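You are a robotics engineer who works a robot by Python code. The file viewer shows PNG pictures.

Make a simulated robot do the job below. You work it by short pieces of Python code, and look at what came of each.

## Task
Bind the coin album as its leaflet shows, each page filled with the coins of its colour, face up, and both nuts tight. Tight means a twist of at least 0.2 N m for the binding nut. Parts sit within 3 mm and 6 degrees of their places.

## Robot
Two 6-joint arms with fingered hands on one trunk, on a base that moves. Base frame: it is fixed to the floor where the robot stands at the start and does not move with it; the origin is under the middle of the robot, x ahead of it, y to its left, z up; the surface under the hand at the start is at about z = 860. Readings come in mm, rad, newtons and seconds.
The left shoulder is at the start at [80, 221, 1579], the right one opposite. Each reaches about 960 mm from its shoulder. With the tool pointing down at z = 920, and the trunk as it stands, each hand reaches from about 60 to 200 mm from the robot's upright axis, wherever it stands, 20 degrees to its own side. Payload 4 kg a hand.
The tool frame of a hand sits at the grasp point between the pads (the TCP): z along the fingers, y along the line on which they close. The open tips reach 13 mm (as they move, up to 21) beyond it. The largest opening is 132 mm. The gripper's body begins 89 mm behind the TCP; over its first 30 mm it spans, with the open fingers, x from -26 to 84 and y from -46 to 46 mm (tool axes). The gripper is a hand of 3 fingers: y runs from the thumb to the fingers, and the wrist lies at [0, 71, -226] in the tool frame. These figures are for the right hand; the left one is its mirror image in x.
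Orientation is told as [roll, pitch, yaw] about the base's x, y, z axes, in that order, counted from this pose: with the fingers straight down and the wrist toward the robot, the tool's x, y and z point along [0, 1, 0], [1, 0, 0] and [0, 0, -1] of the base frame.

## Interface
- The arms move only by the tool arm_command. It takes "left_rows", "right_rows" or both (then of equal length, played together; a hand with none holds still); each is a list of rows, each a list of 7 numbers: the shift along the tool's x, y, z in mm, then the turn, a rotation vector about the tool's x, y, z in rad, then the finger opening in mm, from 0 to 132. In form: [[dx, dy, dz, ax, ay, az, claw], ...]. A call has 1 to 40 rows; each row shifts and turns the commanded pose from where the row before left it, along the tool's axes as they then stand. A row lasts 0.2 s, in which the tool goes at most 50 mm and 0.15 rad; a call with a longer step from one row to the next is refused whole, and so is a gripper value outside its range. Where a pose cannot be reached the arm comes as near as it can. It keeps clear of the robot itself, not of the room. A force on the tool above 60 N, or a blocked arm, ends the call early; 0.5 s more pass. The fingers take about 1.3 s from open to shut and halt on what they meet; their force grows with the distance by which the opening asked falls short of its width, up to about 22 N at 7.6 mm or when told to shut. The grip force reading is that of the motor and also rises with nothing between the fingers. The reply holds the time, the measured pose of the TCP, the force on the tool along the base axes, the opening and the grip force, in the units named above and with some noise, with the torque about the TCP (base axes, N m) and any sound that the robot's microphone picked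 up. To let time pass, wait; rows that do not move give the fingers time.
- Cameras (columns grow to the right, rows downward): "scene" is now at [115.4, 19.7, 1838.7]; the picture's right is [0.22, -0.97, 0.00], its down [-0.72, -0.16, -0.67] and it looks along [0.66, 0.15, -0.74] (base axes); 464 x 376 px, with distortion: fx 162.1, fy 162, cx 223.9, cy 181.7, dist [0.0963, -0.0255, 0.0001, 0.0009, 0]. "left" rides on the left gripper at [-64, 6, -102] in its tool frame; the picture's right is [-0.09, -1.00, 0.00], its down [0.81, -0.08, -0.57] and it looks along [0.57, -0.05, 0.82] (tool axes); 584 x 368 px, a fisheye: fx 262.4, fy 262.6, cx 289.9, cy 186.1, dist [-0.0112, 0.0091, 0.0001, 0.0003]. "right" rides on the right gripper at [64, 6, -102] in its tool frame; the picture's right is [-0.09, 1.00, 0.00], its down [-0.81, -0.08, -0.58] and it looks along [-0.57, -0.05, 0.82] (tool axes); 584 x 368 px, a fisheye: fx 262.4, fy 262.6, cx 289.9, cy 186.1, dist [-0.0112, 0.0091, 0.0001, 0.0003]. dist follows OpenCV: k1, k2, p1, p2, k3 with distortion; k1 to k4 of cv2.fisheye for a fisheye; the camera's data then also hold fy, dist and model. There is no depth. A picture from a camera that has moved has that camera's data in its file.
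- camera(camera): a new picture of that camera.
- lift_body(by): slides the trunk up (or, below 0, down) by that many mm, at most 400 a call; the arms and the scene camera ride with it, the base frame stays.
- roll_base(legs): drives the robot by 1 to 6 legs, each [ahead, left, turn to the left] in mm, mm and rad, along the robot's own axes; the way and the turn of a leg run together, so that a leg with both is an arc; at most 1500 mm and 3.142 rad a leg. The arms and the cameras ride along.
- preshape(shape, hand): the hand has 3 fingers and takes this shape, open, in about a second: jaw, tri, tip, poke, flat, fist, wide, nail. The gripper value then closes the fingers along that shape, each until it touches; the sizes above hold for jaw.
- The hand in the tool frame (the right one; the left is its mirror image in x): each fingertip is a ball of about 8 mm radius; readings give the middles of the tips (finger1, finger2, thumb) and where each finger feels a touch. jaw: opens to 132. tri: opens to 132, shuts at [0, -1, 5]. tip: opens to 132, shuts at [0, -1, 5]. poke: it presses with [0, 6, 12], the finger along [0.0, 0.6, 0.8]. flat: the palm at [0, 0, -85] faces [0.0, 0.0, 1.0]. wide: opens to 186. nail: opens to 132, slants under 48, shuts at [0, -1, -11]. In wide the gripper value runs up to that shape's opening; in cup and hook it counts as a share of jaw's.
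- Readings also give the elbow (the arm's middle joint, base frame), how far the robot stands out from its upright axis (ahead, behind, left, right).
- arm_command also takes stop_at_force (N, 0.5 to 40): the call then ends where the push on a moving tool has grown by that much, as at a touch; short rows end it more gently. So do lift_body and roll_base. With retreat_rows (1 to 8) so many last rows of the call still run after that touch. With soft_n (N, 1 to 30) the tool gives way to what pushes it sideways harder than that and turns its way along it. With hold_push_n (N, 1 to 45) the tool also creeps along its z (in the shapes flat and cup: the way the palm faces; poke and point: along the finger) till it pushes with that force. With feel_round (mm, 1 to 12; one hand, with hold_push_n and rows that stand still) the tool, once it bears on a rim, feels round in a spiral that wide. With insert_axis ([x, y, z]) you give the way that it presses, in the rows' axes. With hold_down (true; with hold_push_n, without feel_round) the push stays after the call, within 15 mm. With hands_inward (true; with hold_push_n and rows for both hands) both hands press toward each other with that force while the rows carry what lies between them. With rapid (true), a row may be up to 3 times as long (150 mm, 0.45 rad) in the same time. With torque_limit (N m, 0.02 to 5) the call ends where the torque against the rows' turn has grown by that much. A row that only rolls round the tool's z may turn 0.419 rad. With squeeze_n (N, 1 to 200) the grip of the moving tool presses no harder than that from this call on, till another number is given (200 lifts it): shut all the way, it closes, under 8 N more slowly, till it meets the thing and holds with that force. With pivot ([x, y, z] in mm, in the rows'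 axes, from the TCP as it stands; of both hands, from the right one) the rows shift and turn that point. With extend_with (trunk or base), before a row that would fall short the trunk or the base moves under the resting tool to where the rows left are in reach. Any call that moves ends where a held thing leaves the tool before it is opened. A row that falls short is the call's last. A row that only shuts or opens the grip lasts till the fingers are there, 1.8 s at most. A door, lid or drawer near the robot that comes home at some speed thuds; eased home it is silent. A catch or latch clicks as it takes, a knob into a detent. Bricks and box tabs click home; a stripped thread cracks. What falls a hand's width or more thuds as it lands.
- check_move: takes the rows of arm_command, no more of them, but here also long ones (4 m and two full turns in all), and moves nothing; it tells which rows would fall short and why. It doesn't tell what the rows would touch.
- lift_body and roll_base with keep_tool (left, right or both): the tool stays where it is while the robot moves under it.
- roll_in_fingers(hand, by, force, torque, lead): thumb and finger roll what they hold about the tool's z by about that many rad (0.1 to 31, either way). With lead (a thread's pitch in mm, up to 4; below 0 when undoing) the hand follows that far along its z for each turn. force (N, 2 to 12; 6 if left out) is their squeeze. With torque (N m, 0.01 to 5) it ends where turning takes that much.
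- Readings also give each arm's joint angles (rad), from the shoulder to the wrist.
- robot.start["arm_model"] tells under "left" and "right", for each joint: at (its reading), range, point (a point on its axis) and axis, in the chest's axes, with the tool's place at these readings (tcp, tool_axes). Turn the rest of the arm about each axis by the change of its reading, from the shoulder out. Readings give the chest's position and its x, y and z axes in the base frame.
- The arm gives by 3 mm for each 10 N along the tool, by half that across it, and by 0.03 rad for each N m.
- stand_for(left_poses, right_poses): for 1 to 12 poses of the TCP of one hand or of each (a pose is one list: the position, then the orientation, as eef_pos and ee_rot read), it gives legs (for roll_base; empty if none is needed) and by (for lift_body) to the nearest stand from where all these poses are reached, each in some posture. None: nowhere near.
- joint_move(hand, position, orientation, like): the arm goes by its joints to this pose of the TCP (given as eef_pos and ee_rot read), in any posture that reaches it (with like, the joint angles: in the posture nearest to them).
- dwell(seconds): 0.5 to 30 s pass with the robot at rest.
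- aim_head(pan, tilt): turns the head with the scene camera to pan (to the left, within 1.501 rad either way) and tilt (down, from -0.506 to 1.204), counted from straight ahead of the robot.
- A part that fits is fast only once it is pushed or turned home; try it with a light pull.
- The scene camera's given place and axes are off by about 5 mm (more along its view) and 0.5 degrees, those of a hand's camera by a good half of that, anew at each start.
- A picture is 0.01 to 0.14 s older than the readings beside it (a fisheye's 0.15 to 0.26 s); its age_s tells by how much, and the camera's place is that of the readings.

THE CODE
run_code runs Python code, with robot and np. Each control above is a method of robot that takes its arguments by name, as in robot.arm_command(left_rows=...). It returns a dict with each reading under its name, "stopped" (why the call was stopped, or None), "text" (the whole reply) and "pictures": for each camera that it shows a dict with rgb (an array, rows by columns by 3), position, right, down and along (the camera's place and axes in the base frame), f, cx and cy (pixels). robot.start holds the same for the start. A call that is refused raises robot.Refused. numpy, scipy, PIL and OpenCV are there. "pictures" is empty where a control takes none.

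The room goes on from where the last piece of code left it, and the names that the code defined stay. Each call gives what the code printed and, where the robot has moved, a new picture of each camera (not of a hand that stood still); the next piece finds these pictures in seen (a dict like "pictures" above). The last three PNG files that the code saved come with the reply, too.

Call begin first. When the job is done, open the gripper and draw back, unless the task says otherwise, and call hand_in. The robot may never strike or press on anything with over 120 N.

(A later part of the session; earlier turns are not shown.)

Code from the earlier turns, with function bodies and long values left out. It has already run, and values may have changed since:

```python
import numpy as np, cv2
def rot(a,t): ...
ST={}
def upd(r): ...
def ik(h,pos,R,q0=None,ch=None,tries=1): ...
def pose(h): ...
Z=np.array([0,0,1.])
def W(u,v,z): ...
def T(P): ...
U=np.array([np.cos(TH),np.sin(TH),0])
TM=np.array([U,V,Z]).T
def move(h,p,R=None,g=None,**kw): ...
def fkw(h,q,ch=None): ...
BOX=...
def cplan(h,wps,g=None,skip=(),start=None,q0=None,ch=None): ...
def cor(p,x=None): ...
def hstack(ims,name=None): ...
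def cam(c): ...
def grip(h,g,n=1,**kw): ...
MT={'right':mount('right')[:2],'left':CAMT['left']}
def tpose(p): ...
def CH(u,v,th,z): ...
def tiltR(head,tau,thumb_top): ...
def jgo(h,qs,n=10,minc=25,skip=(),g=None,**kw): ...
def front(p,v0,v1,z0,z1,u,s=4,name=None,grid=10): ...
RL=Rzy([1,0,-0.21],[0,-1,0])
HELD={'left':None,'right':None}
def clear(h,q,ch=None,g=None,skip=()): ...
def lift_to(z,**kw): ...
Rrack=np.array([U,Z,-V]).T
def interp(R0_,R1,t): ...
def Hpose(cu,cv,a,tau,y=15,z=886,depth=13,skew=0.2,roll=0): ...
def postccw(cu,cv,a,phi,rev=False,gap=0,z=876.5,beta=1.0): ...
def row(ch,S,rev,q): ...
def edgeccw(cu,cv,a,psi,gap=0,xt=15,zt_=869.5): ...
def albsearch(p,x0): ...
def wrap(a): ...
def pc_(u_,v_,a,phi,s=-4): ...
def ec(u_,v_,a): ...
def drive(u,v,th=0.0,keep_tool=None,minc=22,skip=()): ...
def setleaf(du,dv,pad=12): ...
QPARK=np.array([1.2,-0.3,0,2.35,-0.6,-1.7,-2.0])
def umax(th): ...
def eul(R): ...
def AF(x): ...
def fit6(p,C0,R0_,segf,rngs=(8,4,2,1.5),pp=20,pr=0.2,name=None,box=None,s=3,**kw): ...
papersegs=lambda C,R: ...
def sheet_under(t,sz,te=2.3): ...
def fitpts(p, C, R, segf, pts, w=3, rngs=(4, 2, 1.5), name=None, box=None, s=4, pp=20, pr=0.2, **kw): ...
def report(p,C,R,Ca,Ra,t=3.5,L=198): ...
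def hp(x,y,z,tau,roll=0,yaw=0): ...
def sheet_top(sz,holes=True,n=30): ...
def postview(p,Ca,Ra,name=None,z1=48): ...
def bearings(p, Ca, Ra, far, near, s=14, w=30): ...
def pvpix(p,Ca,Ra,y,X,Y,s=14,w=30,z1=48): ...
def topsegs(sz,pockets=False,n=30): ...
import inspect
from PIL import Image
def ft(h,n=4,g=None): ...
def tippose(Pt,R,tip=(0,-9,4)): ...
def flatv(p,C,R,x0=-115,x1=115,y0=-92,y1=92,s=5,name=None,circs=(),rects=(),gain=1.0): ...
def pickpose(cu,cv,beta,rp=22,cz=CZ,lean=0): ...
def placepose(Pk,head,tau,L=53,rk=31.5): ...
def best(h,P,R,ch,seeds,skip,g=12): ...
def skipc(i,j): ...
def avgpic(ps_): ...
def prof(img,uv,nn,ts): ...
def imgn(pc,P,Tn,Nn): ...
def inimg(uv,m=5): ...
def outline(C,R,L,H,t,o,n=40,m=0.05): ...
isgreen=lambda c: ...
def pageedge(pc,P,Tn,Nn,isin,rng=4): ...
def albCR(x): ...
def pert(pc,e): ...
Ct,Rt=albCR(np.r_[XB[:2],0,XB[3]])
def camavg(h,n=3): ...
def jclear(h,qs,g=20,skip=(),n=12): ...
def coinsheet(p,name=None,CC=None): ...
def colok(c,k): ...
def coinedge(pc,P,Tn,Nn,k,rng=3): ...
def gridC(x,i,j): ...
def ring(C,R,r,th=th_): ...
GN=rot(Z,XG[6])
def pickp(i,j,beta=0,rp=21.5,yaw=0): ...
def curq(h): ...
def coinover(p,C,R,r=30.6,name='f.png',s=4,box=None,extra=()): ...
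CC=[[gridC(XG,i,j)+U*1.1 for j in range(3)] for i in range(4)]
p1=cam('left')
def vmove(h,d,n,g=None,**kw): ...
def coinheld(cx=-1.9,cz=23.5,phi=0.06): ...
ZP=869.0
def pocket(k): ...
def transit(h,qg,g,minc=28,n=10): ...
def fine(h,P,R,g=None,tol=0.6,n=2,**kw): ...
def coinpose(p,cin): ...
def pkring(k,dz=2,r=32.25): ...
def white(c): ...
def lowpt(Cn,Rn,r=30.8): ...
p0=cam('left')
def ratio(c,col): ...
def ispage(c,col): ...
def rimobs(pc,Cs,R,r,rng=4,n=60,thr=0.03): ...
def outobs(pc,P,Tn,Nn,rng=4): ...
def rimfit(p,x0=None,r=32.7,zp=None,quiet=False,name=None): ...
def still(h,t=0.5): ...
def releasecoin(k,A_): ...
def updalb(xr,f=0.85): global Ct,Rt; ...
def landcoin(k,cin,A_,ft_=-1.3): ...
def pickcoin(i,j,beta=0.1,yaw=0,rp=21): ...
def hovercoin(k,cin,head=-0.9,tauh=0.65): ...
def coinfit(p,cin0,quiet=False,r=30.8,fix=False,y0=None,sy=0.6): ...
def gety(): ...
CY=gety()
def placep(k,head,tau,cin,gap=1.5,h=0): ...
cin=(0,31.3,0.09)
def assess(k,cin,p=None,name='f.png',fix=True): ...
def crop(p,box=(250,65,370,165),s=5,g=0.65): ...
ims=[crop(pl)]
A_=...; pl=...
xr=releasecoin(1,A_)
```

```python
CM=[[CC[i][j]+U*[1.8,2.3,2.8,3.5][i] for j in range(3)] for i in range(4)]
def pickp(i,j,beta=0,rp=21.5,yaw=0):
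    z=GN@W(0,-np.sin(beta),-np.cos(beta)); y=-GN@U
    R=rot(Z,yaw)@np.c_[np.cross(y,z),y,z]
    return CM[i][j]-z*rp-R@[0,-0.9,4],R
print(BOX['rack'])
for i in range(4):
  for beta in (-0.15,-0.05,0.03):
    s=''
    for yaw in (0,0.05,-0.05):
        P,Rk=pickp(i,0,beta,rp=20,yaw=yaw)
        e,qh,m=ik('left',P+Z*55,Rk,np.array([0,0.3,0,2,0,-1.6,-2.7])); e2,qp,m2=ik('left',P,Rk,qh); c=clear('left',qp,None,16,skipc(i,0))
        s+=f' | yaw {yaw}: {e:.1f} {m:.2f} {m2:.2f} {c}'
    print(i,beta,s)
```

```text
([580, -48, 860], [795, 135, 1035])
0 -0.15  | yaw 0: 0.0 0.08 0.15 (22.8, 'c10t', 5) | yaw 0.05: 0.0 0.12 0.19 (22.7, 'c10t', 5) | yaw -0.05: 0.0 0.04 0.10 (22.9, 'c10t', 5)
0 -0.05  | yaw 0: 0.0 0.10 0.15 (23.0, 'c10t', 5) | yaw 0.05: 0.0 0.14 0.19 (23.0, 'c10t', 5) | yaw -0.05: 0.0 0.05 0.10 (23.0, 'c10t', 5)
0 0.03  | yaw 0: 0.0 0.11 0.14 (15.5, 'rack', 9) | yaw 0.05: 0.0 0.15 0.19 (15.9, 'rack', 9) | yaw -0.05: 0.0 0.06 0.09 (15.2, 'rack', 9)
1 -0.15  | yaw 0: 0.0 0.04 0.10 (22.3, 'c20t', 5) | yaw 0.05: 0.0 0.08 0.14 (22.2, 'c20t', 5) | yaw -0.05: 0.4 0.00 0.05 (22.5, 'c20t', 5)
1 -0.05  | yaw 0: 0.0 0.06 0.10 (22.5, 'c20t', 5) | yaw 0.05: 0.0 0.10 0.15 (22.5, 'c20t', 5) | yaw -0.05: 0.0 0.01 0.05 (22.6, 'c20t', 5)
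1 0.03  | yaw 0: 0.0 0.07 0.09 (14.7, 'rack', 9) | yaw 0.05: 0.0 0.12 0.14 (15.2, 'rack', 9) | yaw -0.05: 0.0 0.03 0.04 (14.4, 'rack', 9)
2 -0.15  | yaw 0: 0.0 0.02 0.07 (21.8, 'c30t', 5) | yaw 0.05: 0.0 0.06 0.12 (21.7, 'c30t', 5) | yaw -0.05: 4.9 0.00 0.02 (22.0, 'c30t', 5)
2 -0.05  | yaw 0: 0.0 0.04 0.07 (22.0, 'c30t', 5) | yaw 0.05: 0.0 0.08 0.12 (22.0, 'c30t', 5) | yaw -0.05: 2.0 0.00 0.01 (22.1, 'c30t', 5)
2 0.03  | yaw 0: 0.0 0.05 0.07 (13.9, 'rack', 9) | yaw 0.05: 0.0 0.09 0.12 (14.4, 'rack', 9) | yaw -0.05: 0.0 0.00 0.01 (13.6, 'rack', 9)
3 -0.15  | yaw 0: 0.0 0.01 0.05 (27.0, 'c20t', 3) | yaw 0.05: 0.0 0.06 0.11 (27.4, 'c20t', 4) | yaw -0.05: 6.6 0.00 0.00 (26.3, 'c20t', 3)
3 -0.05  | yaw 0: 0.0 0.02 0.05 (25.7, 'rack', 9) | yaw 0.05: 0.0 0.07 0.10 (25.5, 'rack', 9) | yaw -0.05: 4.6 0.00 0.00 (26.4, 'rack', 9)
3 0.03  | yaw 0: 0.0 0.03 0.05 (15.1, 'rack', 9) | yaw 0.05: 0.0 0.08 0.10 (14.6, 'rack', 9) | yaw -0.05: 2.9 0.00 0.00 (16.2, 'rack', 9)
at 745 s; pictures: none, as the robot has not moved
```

```python
def transit(h,qg,g,minc=26,n=10):
    q0=curq(h); best_=None
    for d in (0,0.05,0.1,0.16,0.25):
      for e in (0,0.15):
        qs=[qg] if d==0 and e==0 else [q0+(qg-q0)*s+np.array([0,d-e,0,e*1.5,0,0,0]) for s in (0.3,0.7)]+[qg]
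        c=jclear(h,qs,g=max(g,2))
        if best_ is None or c[0]>best_[0][0]+1: best_=(c,qs)
        if c[0]>=minc: break
      if c[0]>=minc: break
    print('transit',best_[0],len(best_[1]))
    assert best_[0][0]>=18,'no clear path'
    return jgo(h,best_[1],n=n if len(best_[1])==1 else 5,minc=15,g=g)
def pickcoin(i,j,rp=20):
    global CY
    beta,yaw=(-0.08,0.02) if j==0 else (0.1,0)
    P,Rk=pickp(i,j,beta,rp=rp,yaw=yaw)
    e,qh,m=ik('left',P+Z*55,Rk,np.array([0,0.3,0,2,0,-1.6,-2.7])); assert e<0.5 and m>0.01,(e,m)
    e2,qp,m2=ik('left',P,Rk,qh); c=clear('left',qp,None,16,skipc(i,j)); print('pick',i,j,round(m,2),round(m2,2),c); assert e2<0.5 and c[0]>12
    transit('left',qh,18)
    move('left',P+Z*22,Rk,g=18,quiet=True); fine('left',P+Z*22,Rk,18,n=1)
    r=move('left',P+Z*1.5,Rk,step=5,stop_at_force=3,quiet=True); assert not r['stopped'],r['stopped']
    for it in range(3):
        p0=still('left'); tp,tR=tpose(p0); cc_=tR.T@(CM[i][j]-tp)
        x0,Cn,Rn=coinfit(p0,(cc_[0],cc_[2],0.0),y0=cc_[1],sy=1.5); print('   predicted',cc_)
        coinover(p0,Cn,Rn,30.8,'pick.png',3)
        ym=x0[3]-np.sin(x0[2])*0
        assert abs(ym-cc_[1])<2.8 and abs(x0[2])<0.07,'odd fit'
        ex_=np.array([(x0[0]+cc_[0])/2,(ym+cc_[1])/2+0.9,(x0[1]+cc_[2])/2-(rp+4)])
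        if it==2 or (abs(ex_[1])<0.9 and abs(ex_[0])<2.2 and -3<ex_[2]<1.5): break
        vmove('left',tR@ex_,1,g=18,quiet=True)
    grip('left',0,1,squeeze_n=15,quiet=True); grip('left',0,1)
    assert all(t is not None for t in ST['left_touch'])
    ys=[gety()]
    r=vmove('left',Z*30,6,g=0,stop_at_force=6,quiet=True); assert not r['stopped'],r['stopped']; ys.append(gety())
    vmove('left',Z*50-U*(60 if i==3 else 0),4,g=0,quiet=True); ys.append(gety()); CY=float(np.mean(ys[1:]))
    for k in (f'c{i}{j}',f'c{i}{j}t'): BOX.pop(k,None)
    p1=cam('left'); x,Cn1,Rn1=coinfit(p1,(x0[0],x0[1],0.08),fix=True); CY=float(x[3]); print('y from tips',ys)
    hstack([coinover(p0,Cn,Rn,30.8,None,3),coinover(p1,Cn1,Rn1,30.8,None,3)],'pick.png')
    HELD['left']=coinheld(*x[:3]); return tuple(x[:3])
cin=pickcoin(0,0)
A_=hovercoin(0,cin,head=-1.02)
```

```text
pick 0 0 0.11 0.17 (22.9, 'c10t', 5)
transit (29.7, 'c01t', 2) 3
t=751.6 left T=[ 610.4 -152.2  979.6] rpy=[-0.074, 0.004, -3.109] F=[0.3 0.4 0.2] w=17.1 gf=0.2 
coin [-1.43 28.24] 0.023 0.1 ends 81.25 202.0 res [ 0.89 -0.8 ] 108
   predicted [ 0.85 -0.24 28.23]
coin [-1.91 22.83] 0.026 -1.39 ends 83.5 208.0 res [ 0.26 -0.5 ] 113
   predicted [-1.19 -2.67 22.83]
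coin [-0.22 23.64] 0.024 -0.18 ends 86.0 209.5 res [ 0.53 -0.59] 111
   predicted [ 1.15 -0.87 23.64]
t=758.9 left T=[ 611.7 -153.1  926. ] rpy=[-0.077, -0.004, -3.111] F=[-0.6 -0.  -0.2] w=0.1 gf=14.9  left_touch=[[-11.6, 1.7, 4.9], [12.5, 1.8, 4.9], [-0.2, -0.3, 4.0]]
coin [-0.22 23.64] 0.085 0.07 ends 86.75 211.25 res [-0.03 -2.08] 112
y from tips [np.float64(0.7000000000000001), np.float64(0.7000000000000001), np.float64(0.22499999999999998)]
place 0.33 0.43 (48.0, 'c12t', 15)
transit (27.8, 'c01t', 45) 3
t=768.5 left T=[ 776.  -482.3  948. ] rpy=[0.003, -0.923, -1.026] F=[ 0.1  0.5 -0.3] w=0.1 gf=15.0  left_touch=[[-10.8, 1.6, 4.3], [11.6, 2.0, 4.5], [-0.1, 0.9, 4.1]]
fwd -2.1 left 1.4 h 8.8 tilt 0.72 phi 0.075 [-1.51  0.9  -0.63  5.33] 17 [0.1, 0.17, -0.17]
at 770 s; pictures: scene, left, pick.png, hover.png
```

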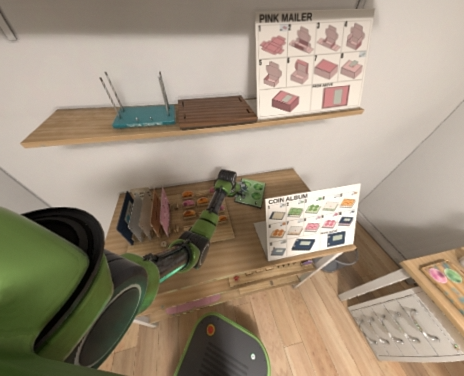

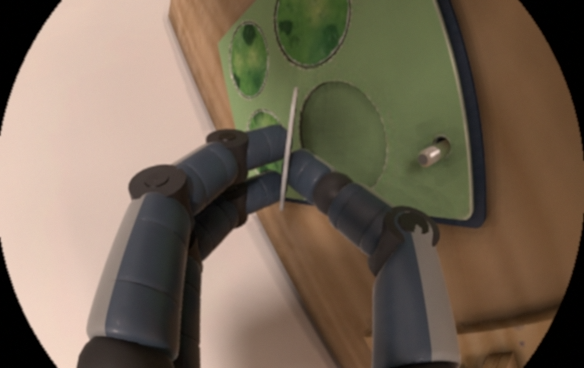

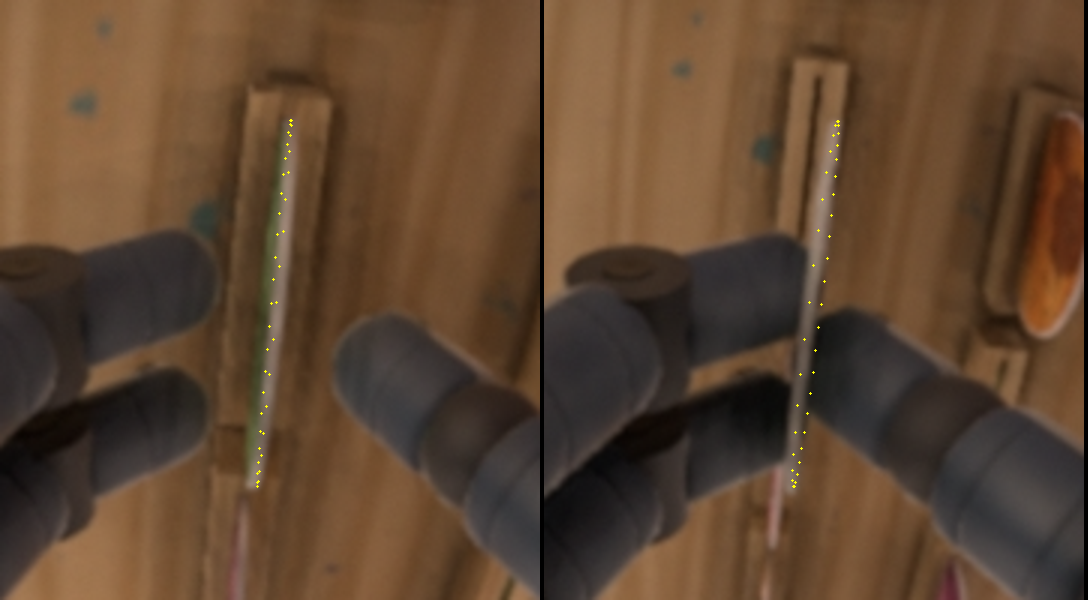

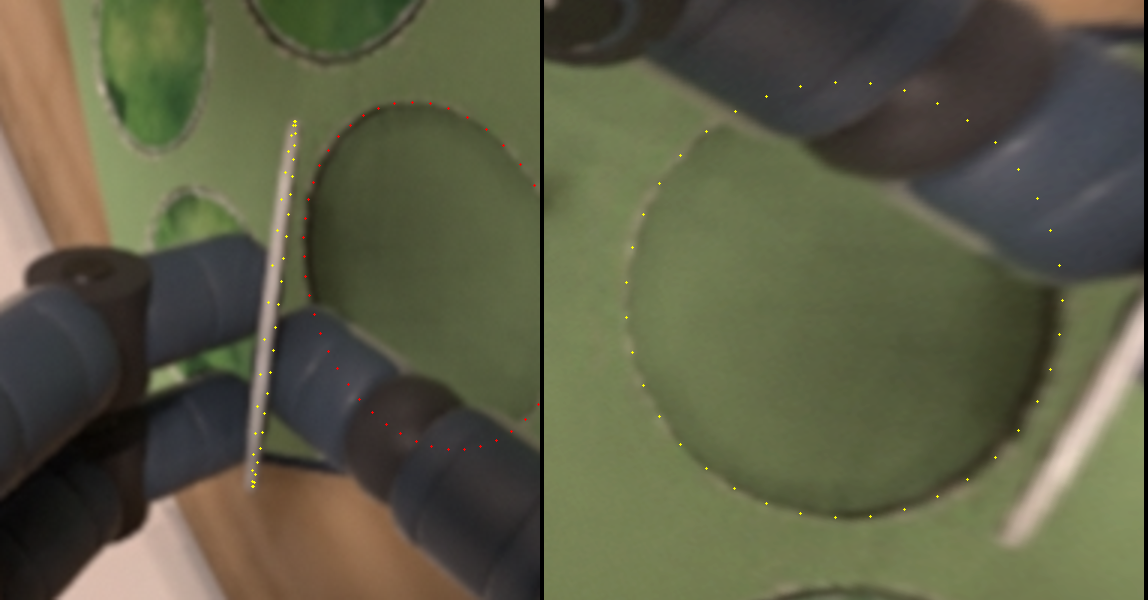

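```python
def landcoin(k,cin,A_,ft_=-1.2):
    phi0=A_[5][2]; ok=False
    for it in range(8):
        f,l_,h,d,l,xc=A_
        touched=(xc[2]<phi0-0.02 and h<2.5) or h<0.3
        if touched and abs(f-ft_)<0.9 and abs(l_)<1.0: ok=True; break
        dz=0 if touched else (-(h-2.5) if h>4.5 else -np.clip(h,1.0,2.5))
        r=vmove('left',(d*(ft_-f)-l*l_)*0.8+Z*dz,max(2,int(abs(dz)/2)),g=0,stop_at_force=3,quiet=True)
        if r['stopped']: print('STOP',r['stopped'])
        A_=assess(k,(cin[0],cin[1],xc[2]),name='land.png')
    return A_,ok
A_,ok=landcoin(0,cin,A_)
if ok: xr=releasecoin(0,A_)
```

```text
fwd -2.2 left 0.3 h 2.0 tilt 0.73 phi 0.077 [-1.41 -0.08 -0.4   2.02] 15 [-0.03, 0.01, 0.14]
fwd -1.6 left -0.5 h 1.0 tilt 0.73 phi 0.077 [-0.17 -0.33 -0.47  2.98] 15 [0.06, -0.16, -0.19]
fwd -0.8 left -0.3 h 0.3 tilt 0.73 phi 0.077 [-0.32 -0.28 -0.51  3.56] 17 [-0.56, 0.89, 0.67]
withdraw None [-1.1, 0.6, -0.2]
rims [ 0.54  0.87 -0.94  0.48 -0.63  0.33] [] [30  0 24  6] 0.2
at 780 s; pictures: scene, left, land.png, done.png
```

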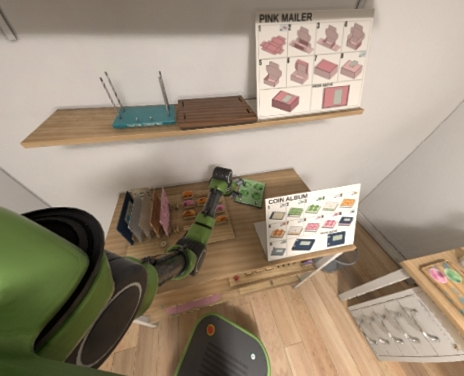

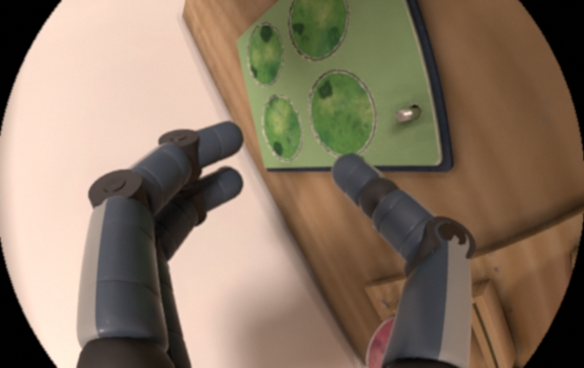

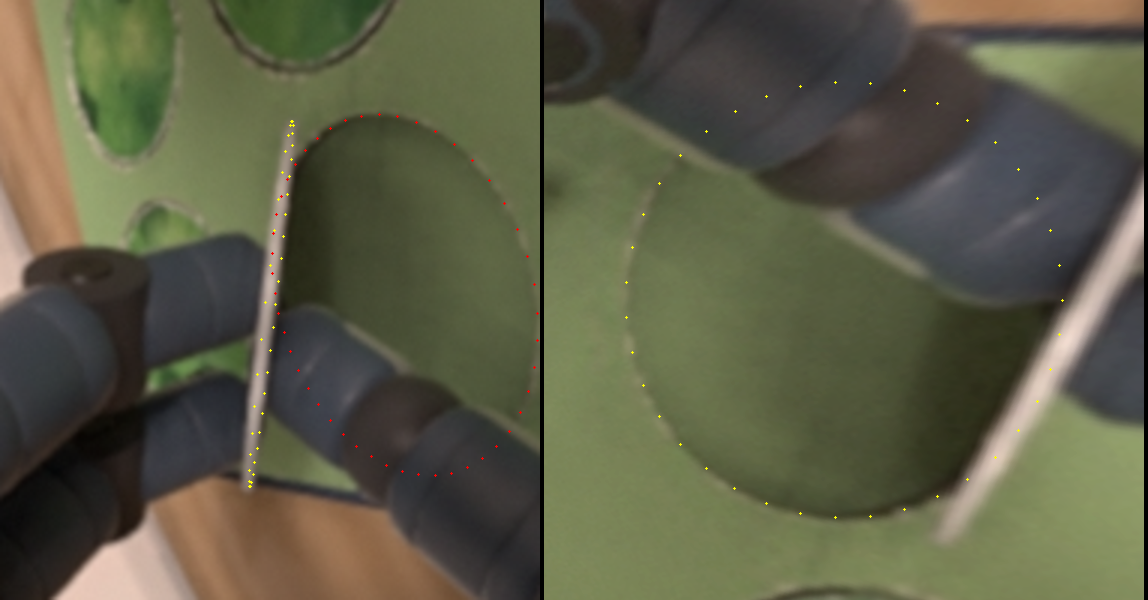

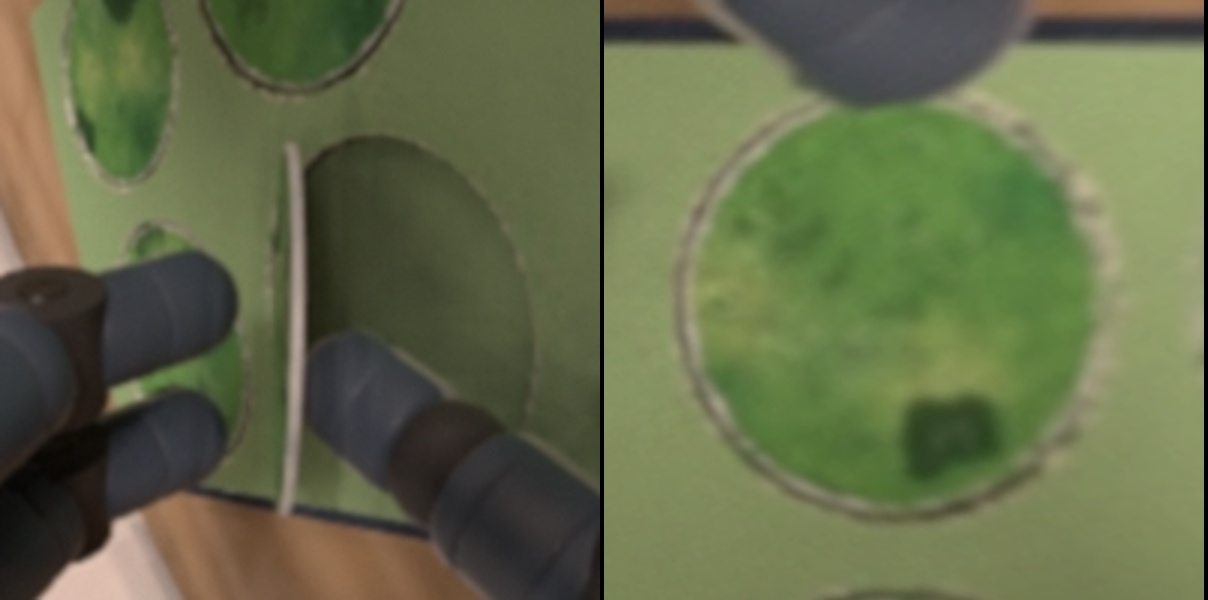

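```python
def viewalb(head,tau,roll,dist,g=80):
    Rr=tiltR(head,tau,False)@rot([0,0,1],roll)
    c,M=MT['left']; al=Rr@np.array([0.57,-0.05,0.82]); dn=Rr@np.array([0.81,-0.08,-0.57])
    d=al*np.cos(0.25)-dn*np.sin(0.25); P=Ct+Z*(ZP-864.8)-d*dist-Rr@c
    res=cplan('left',[(P,Rr)],g=g,skip=()); assert res['err']<1 and res['clear'][0]>17,res
    move('left',P,Rr,g=g,quiet=True); upd(robot.dwell(seconds=0.5)); return avgpic([cam('left') for _ in range(3)])
vmove('left',Z*20,1,g=60,quiet=True)
pa=viewalb(-0.8,0.75,-0.9,200); xr,Cs,Rk_,_=rimfit(pa); updalb(xr)
pb=viewalb(-0.9,0.55,0.0,270)
hstack([flatv(p,Ct+Z*(ZP-864.8),Rt,-110,110,-88,88,s=4,gain=1.25) for p in (pa,pb)],'f.png');
```

```text
rims [-0.69 -1.43 -0.61  1.1  -0.81  1.24] [] [28  0 24 24] 0.34
album [ 786.36 -535.89  864.8 ] 1.07
at 786 s; pictures: scene, left, f.png
```

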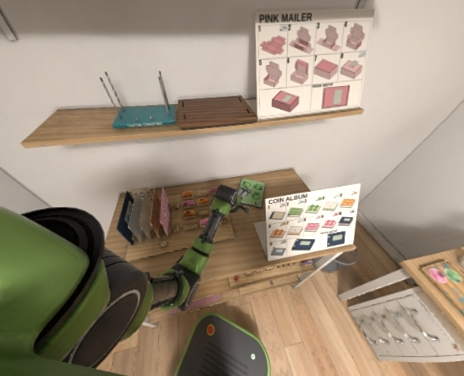

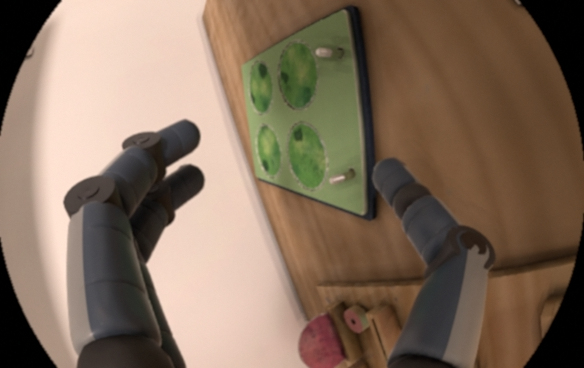

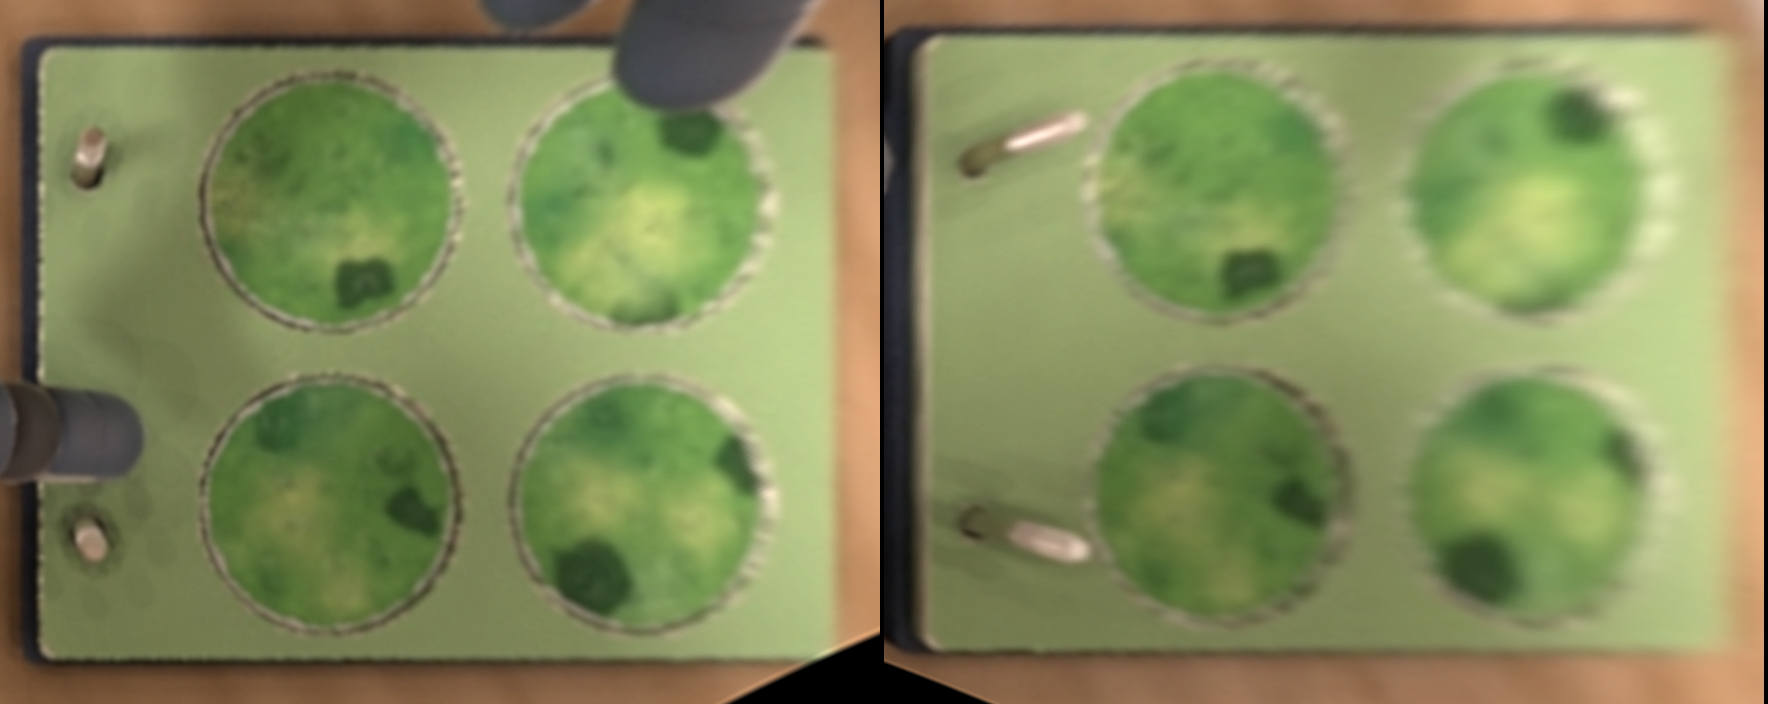

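```python
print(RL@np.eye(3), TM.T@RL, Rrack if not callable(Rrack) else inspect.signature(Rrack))
vmove('left',Z*70,3,g=14,quiet=True)
lift_to(1450)
QF=np.array([-0.35,-0.35,0,2.25,-0.6,-1.0,0.0])
print(T(fkw('left',QF)[0]) if True else '', jclear('left',[QF],g=14))
ch=CH(-50,-160,0.35,1450); print(clear('left',QF,ch,14),clear('right',np.array(QPARK),ch,30))
for v in (42,-1.5,84,-42):
    for P in (W(500,v,1025),W(550,v,1017),W(596.5,v,1007),W(596.5,v,1200)):
        e,q,m=ik('left',P,RL,np.array([-0.85,0.3,0,1.0,-1.5,-1.2,0]),ch); print(v,T(P),round(e,1),q,round(m,2),clear('left',q,ch,14,('rack',)))
```

```text
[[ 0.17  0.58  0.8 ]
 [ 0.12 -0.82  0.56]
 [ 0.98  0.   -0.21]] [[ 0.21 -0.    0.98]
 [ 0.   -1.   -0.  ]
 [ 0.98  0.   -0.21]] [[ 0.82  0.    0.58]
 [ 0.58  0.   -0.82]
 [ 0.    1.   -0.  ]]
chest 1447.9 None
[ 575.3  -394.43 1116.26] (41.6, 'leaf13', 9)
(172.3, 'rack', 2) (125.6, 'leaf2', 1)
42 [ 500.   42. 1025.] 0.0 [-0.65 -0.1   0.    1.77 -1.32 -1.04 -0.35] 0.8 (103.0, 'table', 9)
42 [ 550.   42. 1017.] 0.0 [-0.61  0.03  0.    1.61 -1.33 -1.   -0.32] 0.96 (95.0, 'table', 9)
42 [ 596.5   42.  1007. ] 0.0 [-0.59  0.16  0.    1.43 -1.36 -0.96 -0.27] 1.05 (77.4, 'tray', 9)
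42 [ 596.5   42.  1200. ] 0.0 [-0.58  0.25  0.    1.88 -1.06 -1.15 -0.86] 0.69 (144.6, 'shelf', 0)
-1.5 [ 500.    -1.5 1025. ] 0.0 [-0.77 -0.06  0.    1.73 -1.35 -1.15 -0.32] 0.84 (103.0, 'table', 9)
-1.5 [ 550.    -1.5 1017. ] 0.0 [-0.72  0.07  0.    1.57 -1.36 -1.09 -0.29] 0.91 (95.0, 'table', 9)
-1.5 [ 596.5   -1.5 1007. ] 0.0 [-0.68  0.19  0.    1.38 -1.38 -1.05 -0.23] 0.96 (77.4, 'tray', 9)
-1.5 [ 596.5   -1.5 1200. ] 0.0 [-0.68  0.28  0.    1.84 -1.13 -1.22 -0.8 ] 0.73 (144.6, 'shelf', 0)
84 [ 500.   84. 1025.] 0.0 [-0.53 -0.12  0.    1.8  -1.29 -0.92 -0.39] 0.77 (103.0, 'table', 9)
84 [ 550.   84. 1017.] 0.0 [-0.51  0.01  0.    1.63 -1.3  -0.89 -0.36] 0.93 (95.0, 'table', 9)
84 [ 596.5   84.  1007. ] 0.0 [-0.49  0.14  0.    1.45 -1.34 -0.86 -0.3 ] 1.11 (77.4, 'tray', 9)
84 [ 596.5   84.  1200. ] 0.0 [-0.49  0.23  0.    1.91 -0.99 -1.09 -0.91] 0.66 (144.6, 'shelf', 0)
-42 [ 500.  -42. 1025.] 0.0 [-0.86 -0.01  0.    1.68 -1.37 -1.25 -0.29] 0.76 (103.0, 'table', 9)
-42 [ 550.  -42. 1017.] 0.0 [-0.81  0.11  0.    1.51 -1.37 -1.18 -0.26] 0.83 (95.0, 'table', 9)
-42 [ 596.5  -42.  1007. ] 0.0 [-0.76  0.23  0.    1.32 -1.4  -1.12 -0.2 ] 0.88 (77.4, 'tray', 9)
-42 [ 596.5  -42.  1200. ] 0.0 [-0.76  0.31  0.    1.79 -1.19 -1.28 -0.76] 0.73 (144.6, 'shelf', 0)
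at 789 s; pictures: scene, right, left
```

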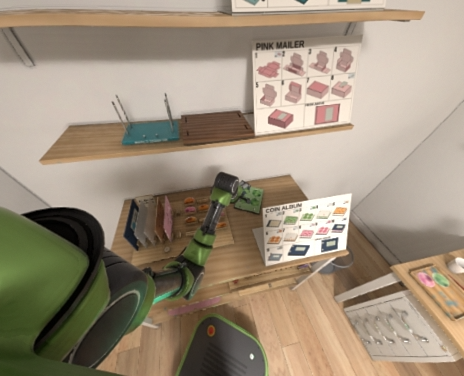

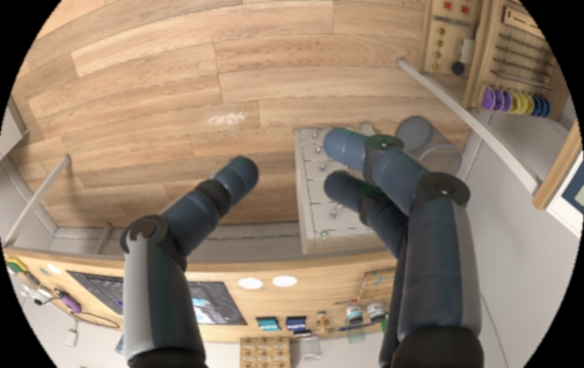

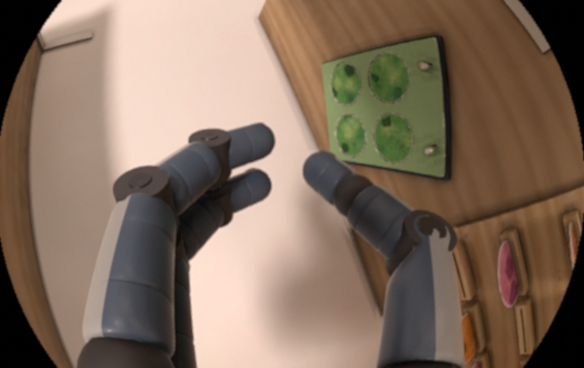

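```python
QF=np.array([-0.2,-0.35,0,2.25,-0.6,-1.0,0.0])
print(jclear('left',[QF],g=14)); jgo('left',[QF],g=14)
drive(-50,-160,0.35)
def tohover(v,R=None,z=1007,u=520):
    R=RL if R is None else R
    P=W(u,v,z+(596.5-u)*0.21); e,q,m=ik('left',P,R,np.array([-0.65,0,0,1.7,-1.3,-1.0,-0.3])); assert e<0.5
    transit('left',q,14); fine('left',P,R,14); return still('left')
pl=tohover(42)
Image.fromarray(pl['rgb']).resize((584*2,368*2),Image.BICUBIC).save('l.png')
```

```text
(48.8, 'leaf13', 9)
t=792.1 left T=[ 620.8 -340.1 1116.7] rpy=[1.719, -0.992, -2.337] F=[-0.   1.  -0.7] w=13.5 gf=0.1 
base [ -47.12 -162.73    0.35] None [564.0, 290.0, 305.0, 557.0]
transit (44.6, 'rack', 0) 1
t=798.4 left T=[ 521.3   41.2 1022.3] rpy=[1.363, 0.001, -1.571] F=[ 0.2 -0.  -0.2] w=13.5 gf=0.1
at 800 s; pictures: scene, right, left, l.png
```

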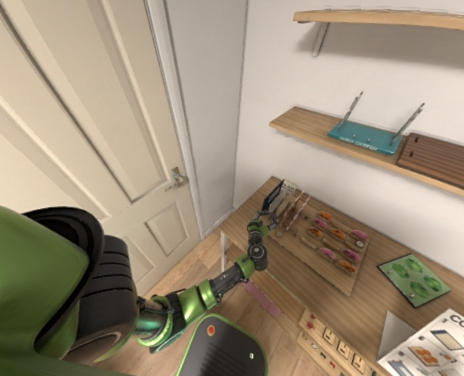

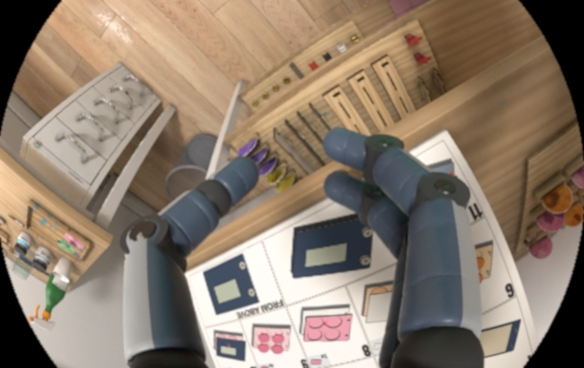

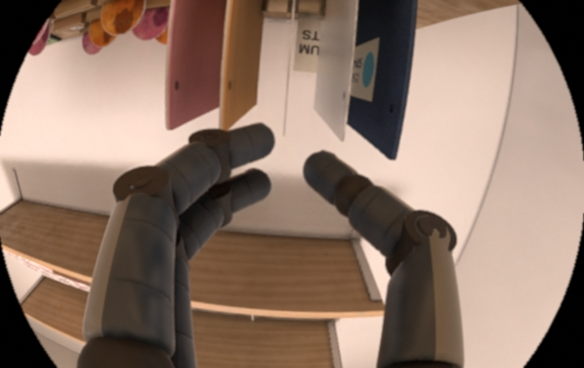

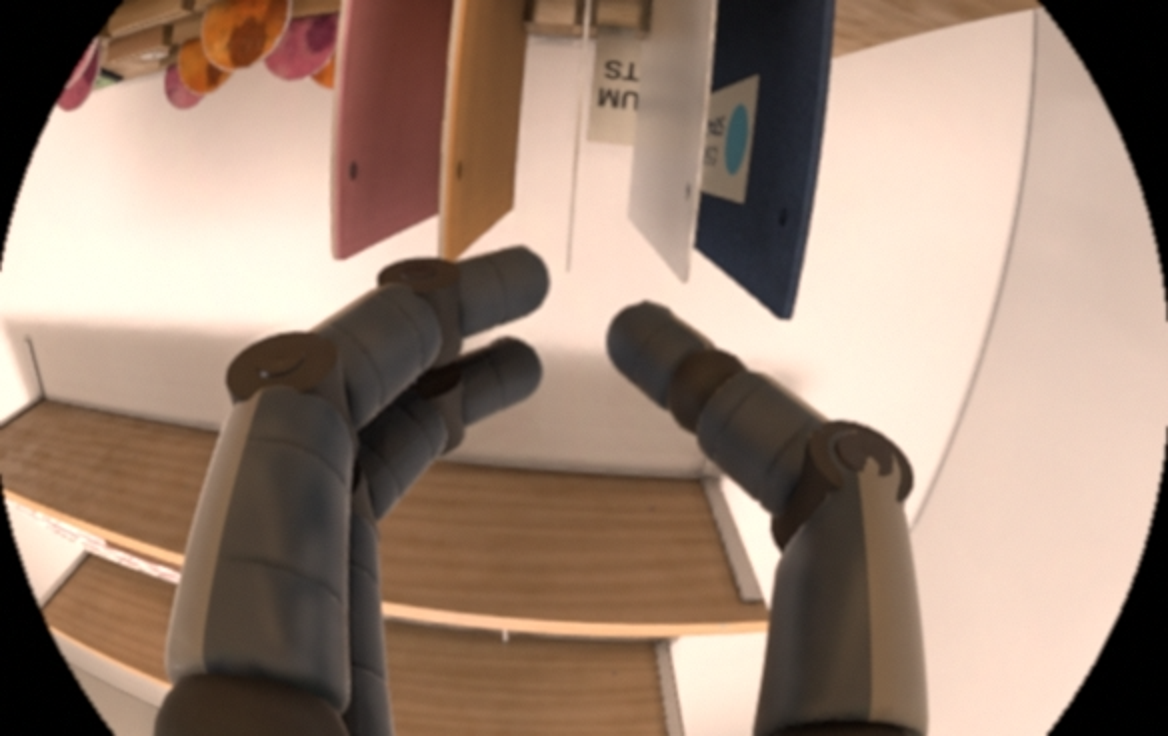

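```python
print(T(cor(pl)['position']))
front(cor(pl),-60,150,880,1040,587,s=5,name='f.png',grid=10);
```

```text
[413.85  37.86 985.66]
at 800 s; pictures: f.png
```

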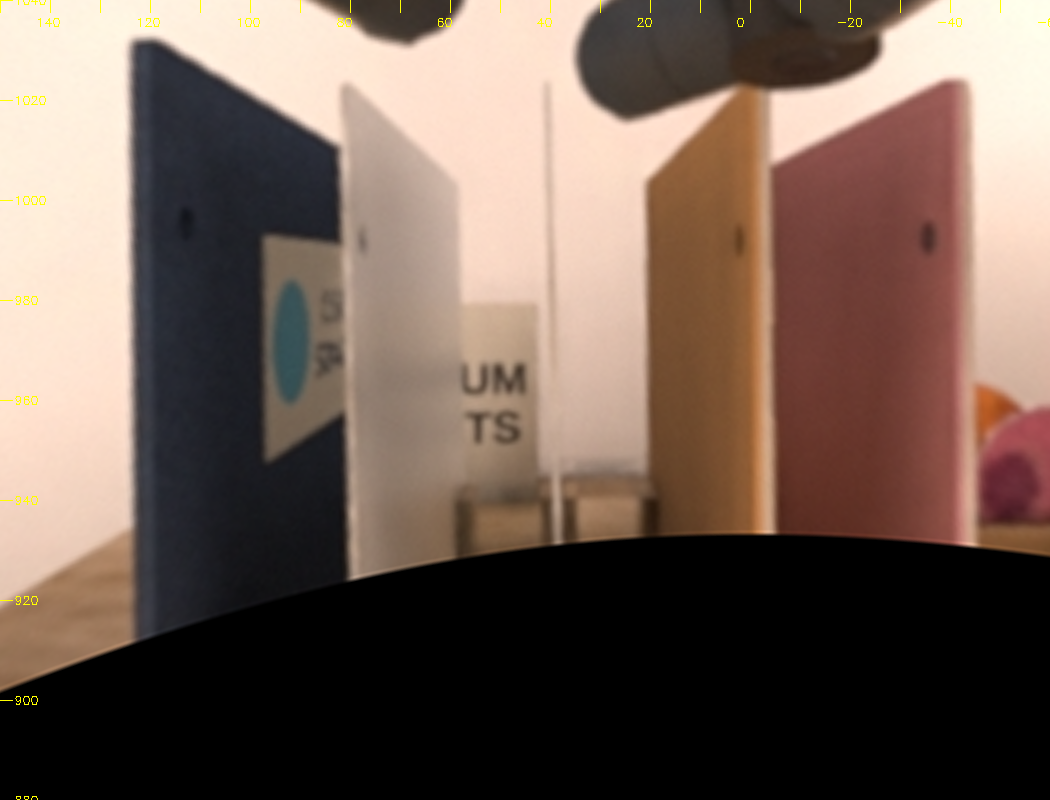

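```python
P=W(560,38.2,970); print(cplan('left',[(P,RL),(W(596.5,38.2,962),RL)],g=14,skip=('rack',)))
move('left',P,RL,g=14,quiet=True); fine('left',P,RL,14); p2=still('left')
print(T(cor(p2)['position']))
front(cor(p2),-60,150,880,1040,587,s=5,name='f.png',grid=10);
```

```text
{'err': np.float64(0.0), 'margin': np.float64(0.94), 'clear': (36.0, 'tray', 9), 'q': array([-0.59,  0.18,  0.  ,  1.26, -1.46, -0.93, -0.1 ]), 'jump': np.float64(0.1)}
[454.63  33.52 932.09]
at 803 s; pictures: scene, left, f.png
```

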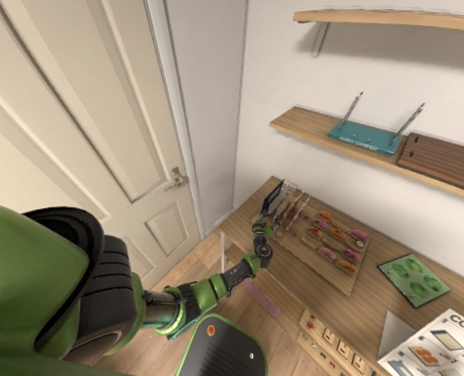

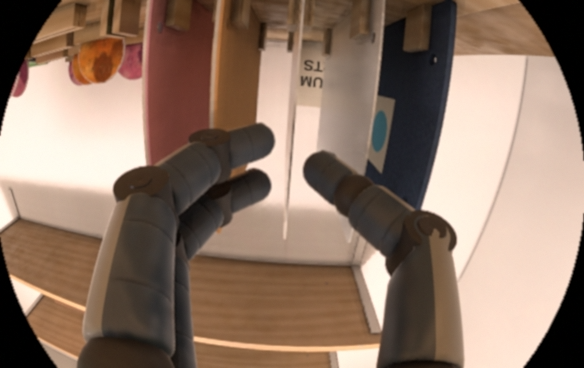

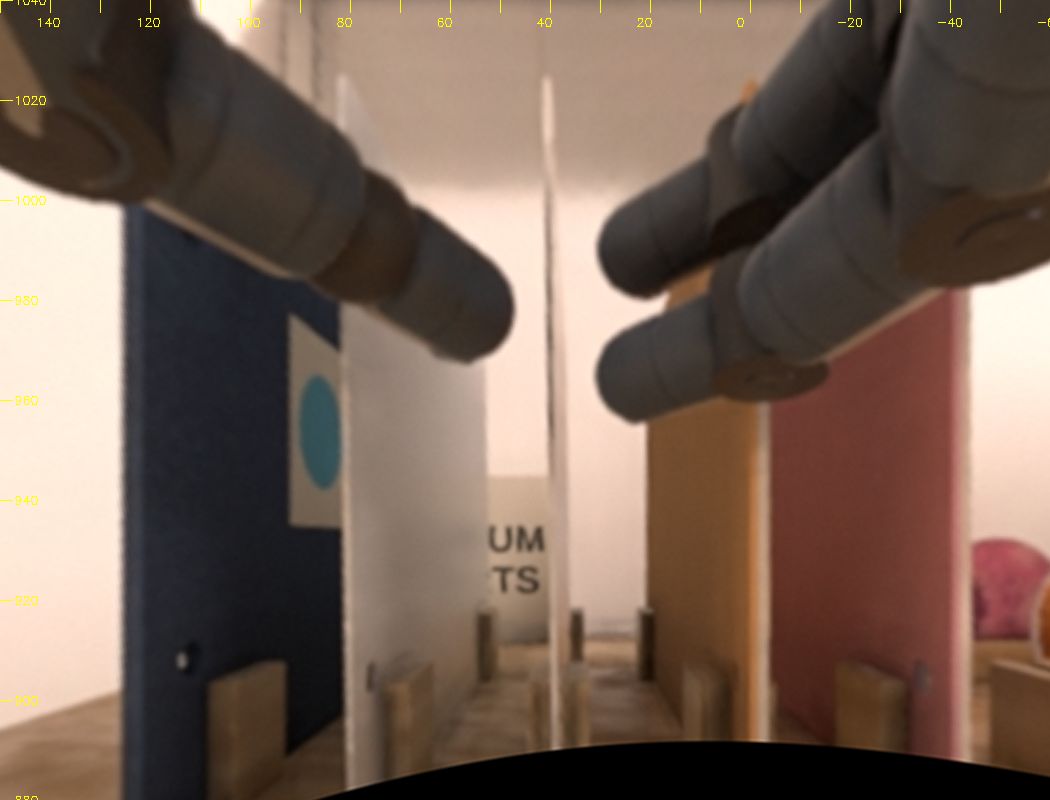

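```python
def rackpinch(v,z=962,u=596.5,R=None,sq=15):
    R=RL if R is None else R
    P=W(u,v,z); P0=P-R[:,2]*22
    move('left',P0,R,g=14,quiet=True); fine('left',P0,R,14,n=1)
    r=move('left',P,R,g=14,step=5,stop_at_force=2.5); assert not r['stopped'],r['stopped']
    upd(robot.dwell(seconds=0.5)); print('at',T(pose('left')[0]))
    p0=cam('left')
    grip('left',0,1,squeeze_n=sq,quiet=True); grip('left',0,1); print(ST['left_fingertips'])
    return p0
p0=rackpinch(38.3)
PIN=pose('left')
r=vmove('left',Z*40,8,g=0,stop_at_force=6)
p1=still('left')
hstack([crop(p,(190,60,390,260),3,0.8) for p in (p0,p1)],'f.png');
```

```text
t=806.3 left T=[594.4  38.4 962.6] rpy=[1.363, 0.001, -1.58] F=[ 0.5  1.8 -0.1] w=13.5 gf=0.1 STOP stopped in row 5 (left hand): the force on the tool changed by as much as was asked; the commanded pose now li left_touch=[None, [12.0, 40.9, -12.4], None]
Traceback (most recent call last):
  File "code188", line 10, in <module>
    p0=rackpinch(38.3)
  File "code188", line 5, in rackpinch
    r=move('left',P,R,g=14,step=5,stop_at_force=2.5); assert not r['stopped'],r['stopped']
                                                             ^^^^^^^^^^^^^^^^
AssertionError: stopped in row 5 (left hand): the force on the tool changed by as much as was asked; the commanded pose now lies on the row's line, as far along as the tool got
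at 806 s; pictures: scene, left
```

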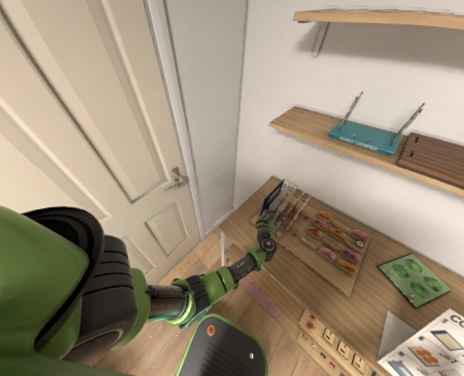

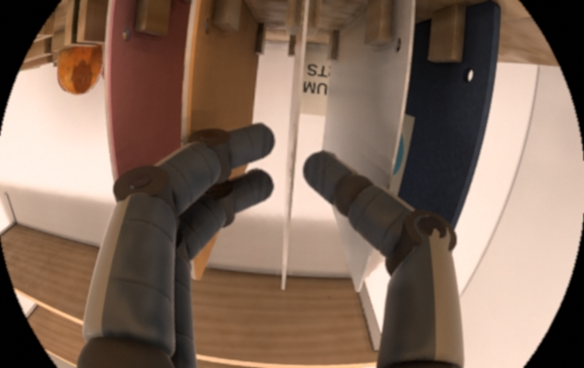

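```python
grip('left',7,2)
r=vmove('left',RL[:,2]*2,1,g=7,stop_at_force=2.5)
grip('left',0,1,squeeze_n=15,quiet=True); grip('left',0,1); print(ST['left_fingertips'])
PIN=pose('left'); p0=still('left')
r=vmove('left',Z*40,8,g=0,stop_at_force=6)
p1=still('left')
hstack([crop(p,(170,40,410,300),3,0.9) for p in (p0,p1)],'f.png');
```

```text
t=807.7 left T=[593.9  37.2 962.9] rpy=[1.363, 0.003, -1.58] F=[-0.2  0.5  0.1] w=5.4 gf=2.3  left_touch=[[-11.3, 0.6, 3.2], [12.0, 1.3, 3.4], [0.4, 0.4, 2.7]]
t=808.9 left T=[596.5  36.6 961.3] rpy=[1.363, 0.001, -1.58] F=[ 0.6 -0.2  0.3] w=6.0 gf=0.1 STOP stopped in row 1 (left hand): the held thing left the tool; the commanded pose is now the measured one left_touch=[None, [12.2, 38.9, -13.9], None]
t=810.1 left T=[596.8  36.5 961.2] rpy=[1.363, 0.001, -1.58] F=[ 0.8  0.5 -0.4] w=0.1 gf=15.3  left_touch=[[-11.0, 0.1, 4.8], [12.5, 1.4, 3.9], [0.5, -1.6, 3.2]]
[[-11.7, 6.5, 4.7], [12.2, 7.1, 5.0], [0.3, -6.6, 3.2]]
t=812.7 left T=[ 594.8   35.6 1001.5] rpy=[1.362, 0.001, -1.58] F=[-0.5  0.3 -0.2] w=0.1 gf=14.6  left_touch=[[-10.8, -0.4, 4.3], [12.6, 0.9, 4.2], [0.1, -1.0, 4.2]]
at 813 s; pictures: scene, left, f.png
```

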